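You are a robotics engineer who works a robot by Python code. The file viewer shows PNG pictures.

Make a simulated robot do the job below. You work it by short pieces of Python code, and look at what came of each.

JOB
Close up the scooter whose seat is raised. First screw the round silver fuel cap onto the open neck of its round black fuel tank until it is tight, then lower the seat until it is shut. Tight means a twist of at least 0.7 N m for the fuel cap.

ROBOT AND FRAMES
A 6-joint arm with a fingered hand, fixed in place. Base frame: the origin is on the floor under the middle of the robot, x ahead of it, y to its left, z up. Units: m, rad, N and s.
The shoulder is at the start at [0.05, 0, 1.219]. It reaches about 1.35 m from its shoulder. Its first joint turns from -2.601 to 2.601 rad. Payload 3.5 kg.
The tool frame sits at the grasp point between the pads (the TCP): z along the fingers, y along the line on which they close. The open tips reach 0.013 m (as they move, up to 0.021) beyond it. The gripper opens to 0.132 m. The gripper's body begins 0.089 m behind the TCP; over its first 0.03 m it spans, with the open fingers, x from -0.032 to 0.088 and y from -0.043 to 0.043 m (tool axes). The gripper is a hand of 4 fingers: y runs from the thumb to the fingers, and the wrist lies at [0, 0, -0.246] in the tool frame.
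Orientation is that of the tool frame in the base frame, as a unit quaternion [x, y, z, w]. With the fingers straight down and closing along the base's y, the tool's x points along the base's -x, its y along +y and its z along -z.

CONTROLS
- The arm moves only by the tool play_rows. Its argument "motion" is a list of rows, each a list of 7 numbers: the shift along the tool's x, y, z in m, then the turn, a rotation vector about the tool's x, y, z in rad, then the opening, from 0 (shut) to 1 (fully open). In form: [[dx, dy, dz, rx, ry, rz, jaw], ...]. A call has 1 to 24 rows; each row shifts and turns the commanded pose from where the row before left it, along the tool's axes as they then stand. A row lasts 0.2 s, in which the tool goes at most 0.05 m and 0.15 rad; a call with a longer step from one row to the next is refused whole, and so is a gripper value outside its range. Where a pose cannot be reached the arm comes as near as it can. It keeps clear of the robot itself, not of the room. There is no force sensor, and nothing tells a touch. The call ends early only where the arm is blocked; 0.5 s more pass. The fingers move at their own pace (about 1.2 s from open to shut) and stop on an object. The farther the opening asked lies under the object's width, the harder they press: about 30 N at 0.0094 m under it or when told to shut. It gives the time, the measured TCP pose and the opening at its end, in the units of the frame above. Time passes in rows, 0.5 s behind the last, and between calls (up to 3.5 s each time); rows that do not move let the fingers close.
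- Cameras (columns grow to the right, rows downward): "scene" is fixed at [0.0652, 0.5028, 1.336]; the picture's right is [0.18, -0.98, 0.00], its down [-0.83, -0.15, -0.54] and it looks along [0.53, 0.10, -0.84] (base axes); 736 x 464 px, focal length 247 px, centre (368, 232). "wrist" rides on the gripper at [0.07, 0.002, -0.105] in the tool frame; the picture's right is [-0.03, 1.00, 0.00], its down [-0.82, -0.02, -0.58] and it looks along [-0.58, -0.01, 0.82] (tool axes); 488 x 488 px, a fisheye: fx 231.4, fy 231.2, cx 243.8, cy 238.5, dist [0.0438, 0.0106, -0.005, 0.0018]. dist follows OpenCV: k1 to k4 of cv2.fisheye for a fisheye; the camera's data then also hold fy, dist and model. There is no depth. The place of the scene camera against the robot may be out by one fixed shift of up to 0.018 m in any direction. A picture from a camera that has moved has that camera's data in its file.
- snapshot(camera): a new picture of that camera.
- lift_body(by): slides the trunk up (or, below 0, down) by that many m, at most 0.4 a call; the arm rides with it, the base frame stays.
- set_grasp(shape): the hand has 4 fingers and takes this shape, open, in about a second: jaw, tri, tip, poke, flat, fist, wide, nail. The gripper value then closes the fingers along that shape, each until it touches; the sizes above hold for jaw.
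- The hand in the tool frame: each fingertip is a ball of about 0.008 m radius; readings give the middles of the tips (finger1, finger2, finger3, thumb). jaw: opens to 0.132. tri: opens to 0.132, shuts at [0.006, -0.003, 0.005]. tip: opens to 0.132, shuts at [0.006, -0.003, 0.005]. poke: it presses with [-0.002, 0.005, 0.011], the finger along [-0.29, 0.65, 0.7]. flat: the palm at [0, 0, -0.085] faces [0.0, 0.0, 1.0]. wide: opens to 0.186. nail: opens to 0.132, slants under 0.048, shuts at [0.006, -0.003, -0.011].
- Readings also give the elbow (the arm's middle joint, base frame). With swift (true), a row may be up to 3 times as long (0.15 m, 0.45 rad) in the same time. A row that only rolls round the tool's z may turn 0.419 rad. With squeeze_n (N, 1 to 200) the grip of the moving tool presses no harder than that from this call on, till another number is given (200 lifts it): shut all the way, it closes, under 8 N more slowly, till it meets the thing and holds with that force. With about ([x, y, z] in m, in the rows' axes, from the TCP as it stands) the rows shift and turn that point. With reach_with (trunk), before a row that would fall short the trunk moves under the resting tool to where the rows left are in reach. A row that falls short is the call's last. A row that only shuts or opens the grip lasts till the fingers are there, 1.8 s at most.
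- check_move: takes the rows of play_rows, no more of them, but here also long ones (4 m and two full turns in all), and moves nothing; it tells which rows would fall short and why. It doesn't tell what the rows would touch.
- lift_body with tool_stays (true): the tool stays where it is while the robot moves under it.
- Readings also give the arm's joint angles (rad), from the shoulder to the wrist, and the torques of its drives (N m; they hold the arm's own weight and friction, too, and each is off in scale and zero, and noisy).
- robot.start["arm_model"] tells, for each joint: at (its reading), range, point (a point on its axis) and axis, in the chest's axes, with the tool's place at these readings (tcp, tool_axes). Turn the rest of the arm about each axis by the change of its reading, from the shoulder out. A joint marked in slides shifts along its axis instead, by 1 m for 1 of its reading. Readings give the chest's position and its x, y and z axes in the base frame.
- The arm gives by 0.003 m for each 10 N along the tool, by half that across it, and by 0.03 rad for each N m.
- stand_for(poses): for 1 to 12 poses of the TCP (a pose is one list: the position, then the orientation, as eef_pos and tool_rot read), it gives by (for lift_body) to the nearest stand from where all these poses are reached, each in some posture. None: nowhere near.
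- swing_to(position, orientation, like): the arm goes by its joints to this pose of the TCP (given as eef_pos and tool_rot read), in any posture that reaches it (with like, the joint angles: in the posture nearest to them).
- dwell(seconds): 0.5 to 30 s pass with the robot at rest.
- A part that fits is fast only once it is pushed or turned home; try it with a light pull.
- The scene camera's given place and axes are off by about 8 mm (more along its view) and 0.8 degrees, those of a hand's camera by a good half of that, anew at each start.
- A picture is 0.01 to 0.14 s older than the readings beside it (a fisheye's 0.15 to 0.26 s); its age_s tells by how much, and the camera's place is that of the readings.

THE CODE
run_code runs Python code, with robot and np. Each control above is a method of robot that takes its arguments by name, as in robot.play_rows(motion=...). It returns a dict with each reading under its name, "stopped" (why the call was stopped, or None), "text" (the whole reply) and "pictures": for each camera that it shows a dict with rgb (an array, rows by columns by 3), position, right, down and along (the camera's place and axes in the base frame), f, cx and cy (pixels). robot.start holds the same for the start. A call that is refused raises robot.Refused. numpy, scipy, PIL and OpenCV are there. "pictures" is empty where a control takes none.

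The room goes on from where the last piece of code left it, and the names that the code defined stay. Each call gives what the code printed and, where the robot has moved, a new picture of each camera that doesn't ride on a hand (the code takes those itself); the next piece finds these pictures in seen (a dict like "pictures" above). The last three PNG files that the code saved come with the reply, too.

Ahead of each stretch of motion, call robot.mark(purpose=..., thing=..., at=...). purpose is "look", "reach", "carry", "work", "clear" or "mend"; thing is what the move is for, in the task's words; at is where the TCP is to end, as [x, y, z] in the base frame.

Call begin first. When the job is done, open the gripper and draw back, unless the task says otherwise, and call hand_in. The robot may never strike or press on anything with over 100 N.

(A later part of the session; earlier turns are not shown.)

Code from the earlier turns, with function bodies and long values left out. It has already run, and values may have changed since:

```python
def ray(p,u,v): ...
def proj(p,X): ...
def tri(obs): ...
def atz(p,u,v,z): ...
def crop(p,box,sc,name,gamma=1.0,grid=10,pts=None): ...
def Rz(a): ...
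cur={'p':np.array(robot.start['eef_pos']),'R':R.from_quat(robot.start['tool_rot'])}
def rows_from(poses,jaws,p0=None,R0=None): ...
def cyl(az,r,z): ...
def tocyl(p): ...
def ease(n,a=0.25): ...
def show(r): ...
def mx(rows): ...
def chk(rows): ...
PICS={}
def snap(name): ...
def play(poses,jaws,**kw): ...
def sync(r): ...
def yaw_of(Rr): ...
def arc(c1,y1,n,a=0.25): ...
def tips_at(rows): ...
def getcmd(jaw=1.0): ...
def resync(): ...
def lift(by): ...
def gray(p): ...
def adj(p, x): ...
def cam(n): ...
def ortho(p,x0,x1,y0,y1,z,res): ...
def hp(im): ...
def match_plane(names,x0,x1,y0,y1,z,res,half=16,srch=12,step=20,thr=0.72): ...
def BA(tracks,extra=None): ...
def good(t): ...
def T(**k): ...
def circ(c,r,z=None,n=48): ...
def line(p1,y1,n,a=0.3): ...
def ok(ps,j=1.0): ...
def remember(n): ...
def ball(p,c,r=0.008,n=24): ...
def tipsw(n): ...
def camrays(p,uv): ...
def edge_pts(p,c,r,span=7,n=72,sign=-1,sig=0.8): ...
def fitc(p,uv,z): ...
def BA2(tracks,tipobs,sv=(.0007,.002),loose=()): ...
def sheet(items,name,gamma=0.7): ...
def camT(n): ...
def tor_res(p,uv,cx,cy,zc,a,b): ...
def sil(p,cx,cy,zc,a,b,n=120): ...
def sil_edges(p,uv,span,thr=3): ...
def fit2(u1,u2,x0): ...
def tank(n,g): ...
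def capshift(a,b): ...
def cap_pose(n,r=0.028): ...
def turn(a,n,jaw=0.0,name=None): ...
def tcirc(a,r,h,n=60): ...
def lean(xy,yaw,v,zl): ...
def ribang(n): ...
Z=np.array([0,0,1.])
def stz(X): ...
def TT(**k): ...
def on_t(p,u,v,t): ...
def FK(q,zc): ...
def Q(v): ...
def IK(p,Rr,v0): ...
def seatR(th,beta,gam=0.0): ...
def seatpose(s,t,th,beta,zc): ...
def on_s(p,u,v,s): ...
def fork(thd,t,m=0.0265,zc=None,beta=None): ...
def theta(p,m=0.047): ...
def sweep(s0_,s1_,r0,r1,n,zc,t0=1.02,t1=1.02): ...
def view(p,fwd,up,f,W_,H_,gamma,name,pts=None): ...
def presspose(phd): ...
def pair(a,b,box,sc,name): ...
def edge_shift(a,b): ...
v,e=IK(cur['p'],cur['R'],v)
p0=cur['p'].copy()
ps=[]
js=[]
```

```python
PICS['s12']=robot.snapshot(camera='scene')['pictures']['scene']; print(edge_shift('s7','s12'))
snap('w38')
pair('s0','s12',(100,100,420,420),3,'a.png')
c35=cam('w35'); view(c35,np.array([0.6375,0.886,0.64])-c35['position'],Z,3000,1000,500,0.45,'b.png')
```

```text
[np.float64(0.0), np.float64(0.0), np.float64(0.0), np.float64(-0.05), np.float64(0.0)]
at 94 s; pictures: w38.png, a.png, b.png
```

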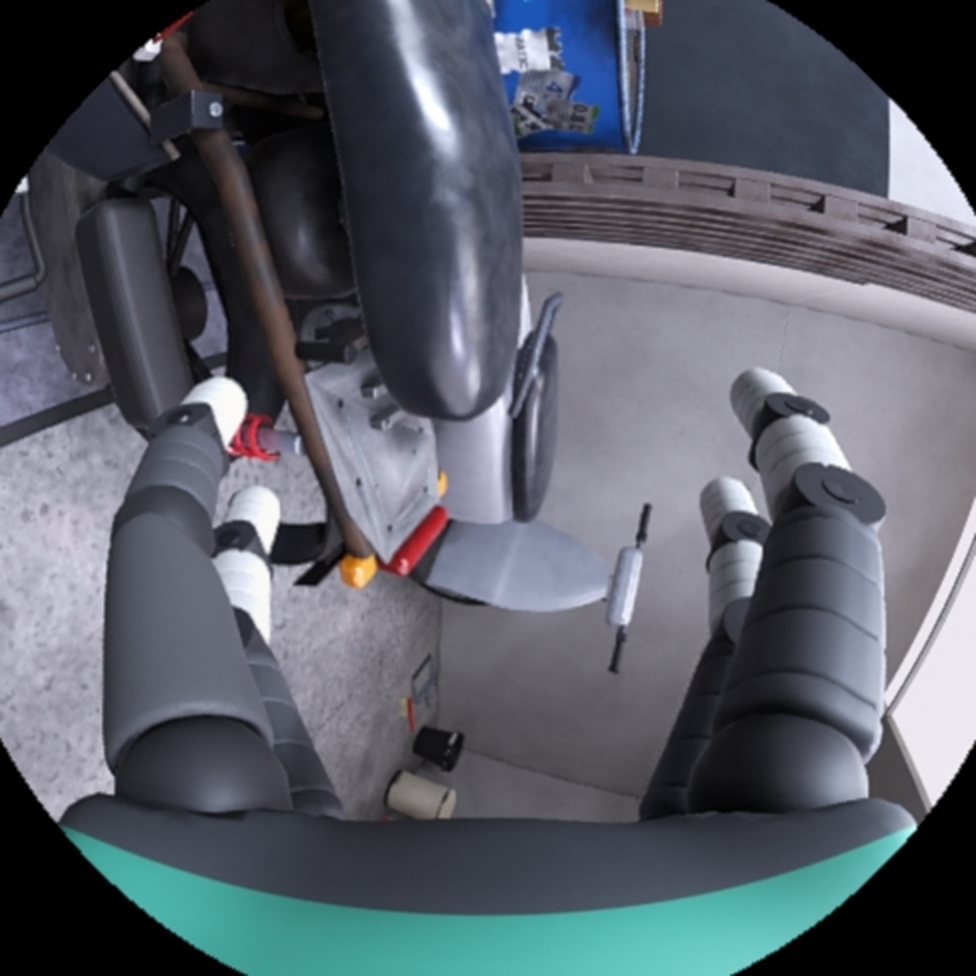

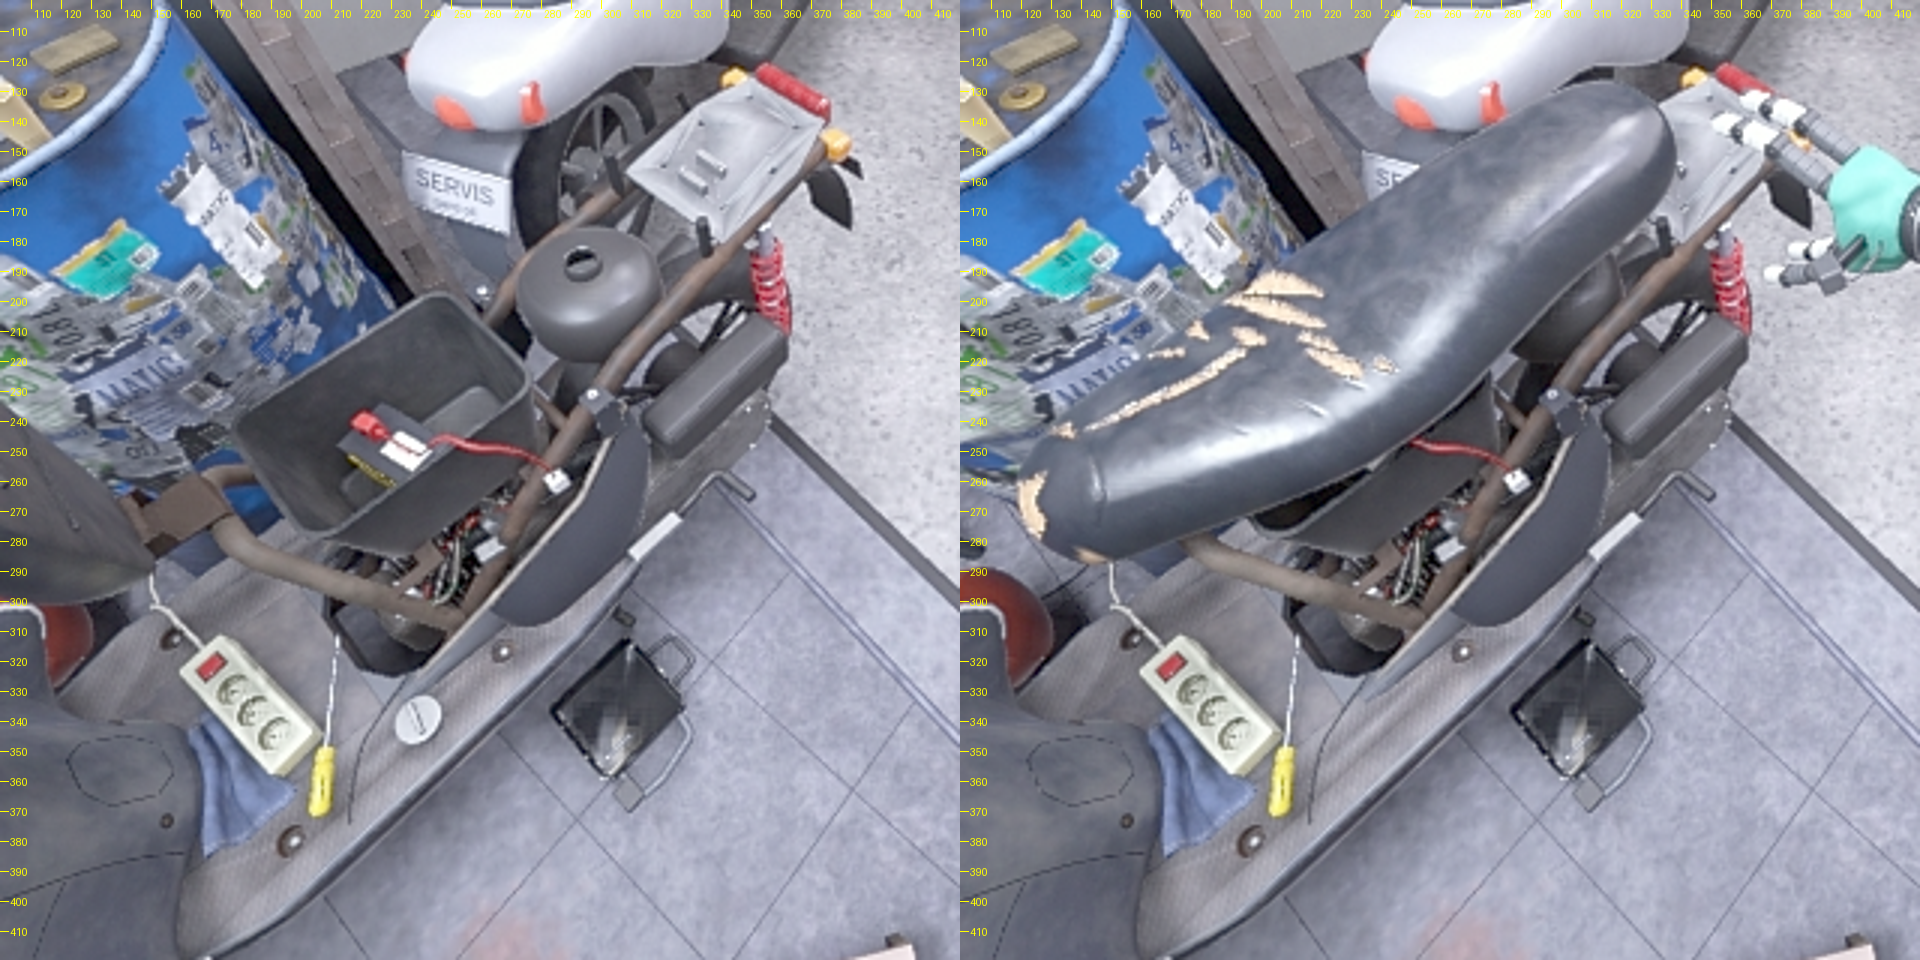

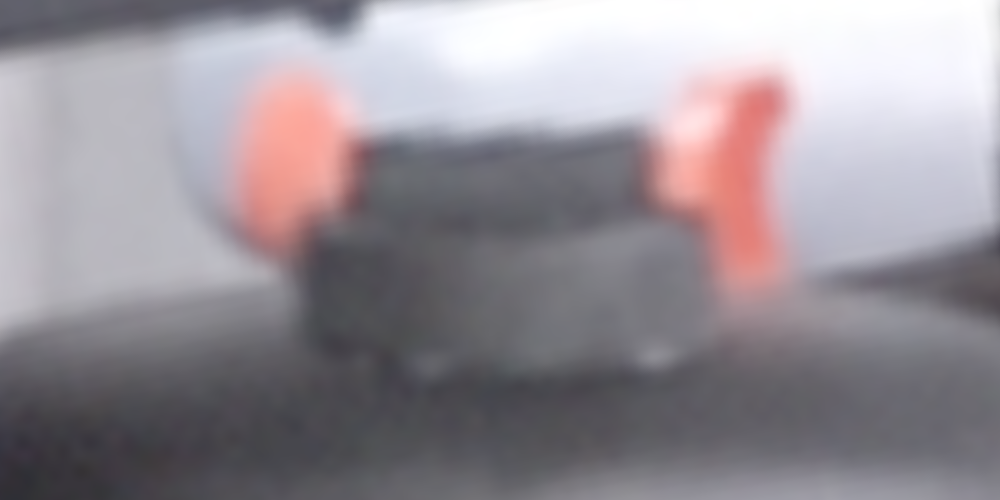

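Request:
hand_in()

```text
Handed in.
```

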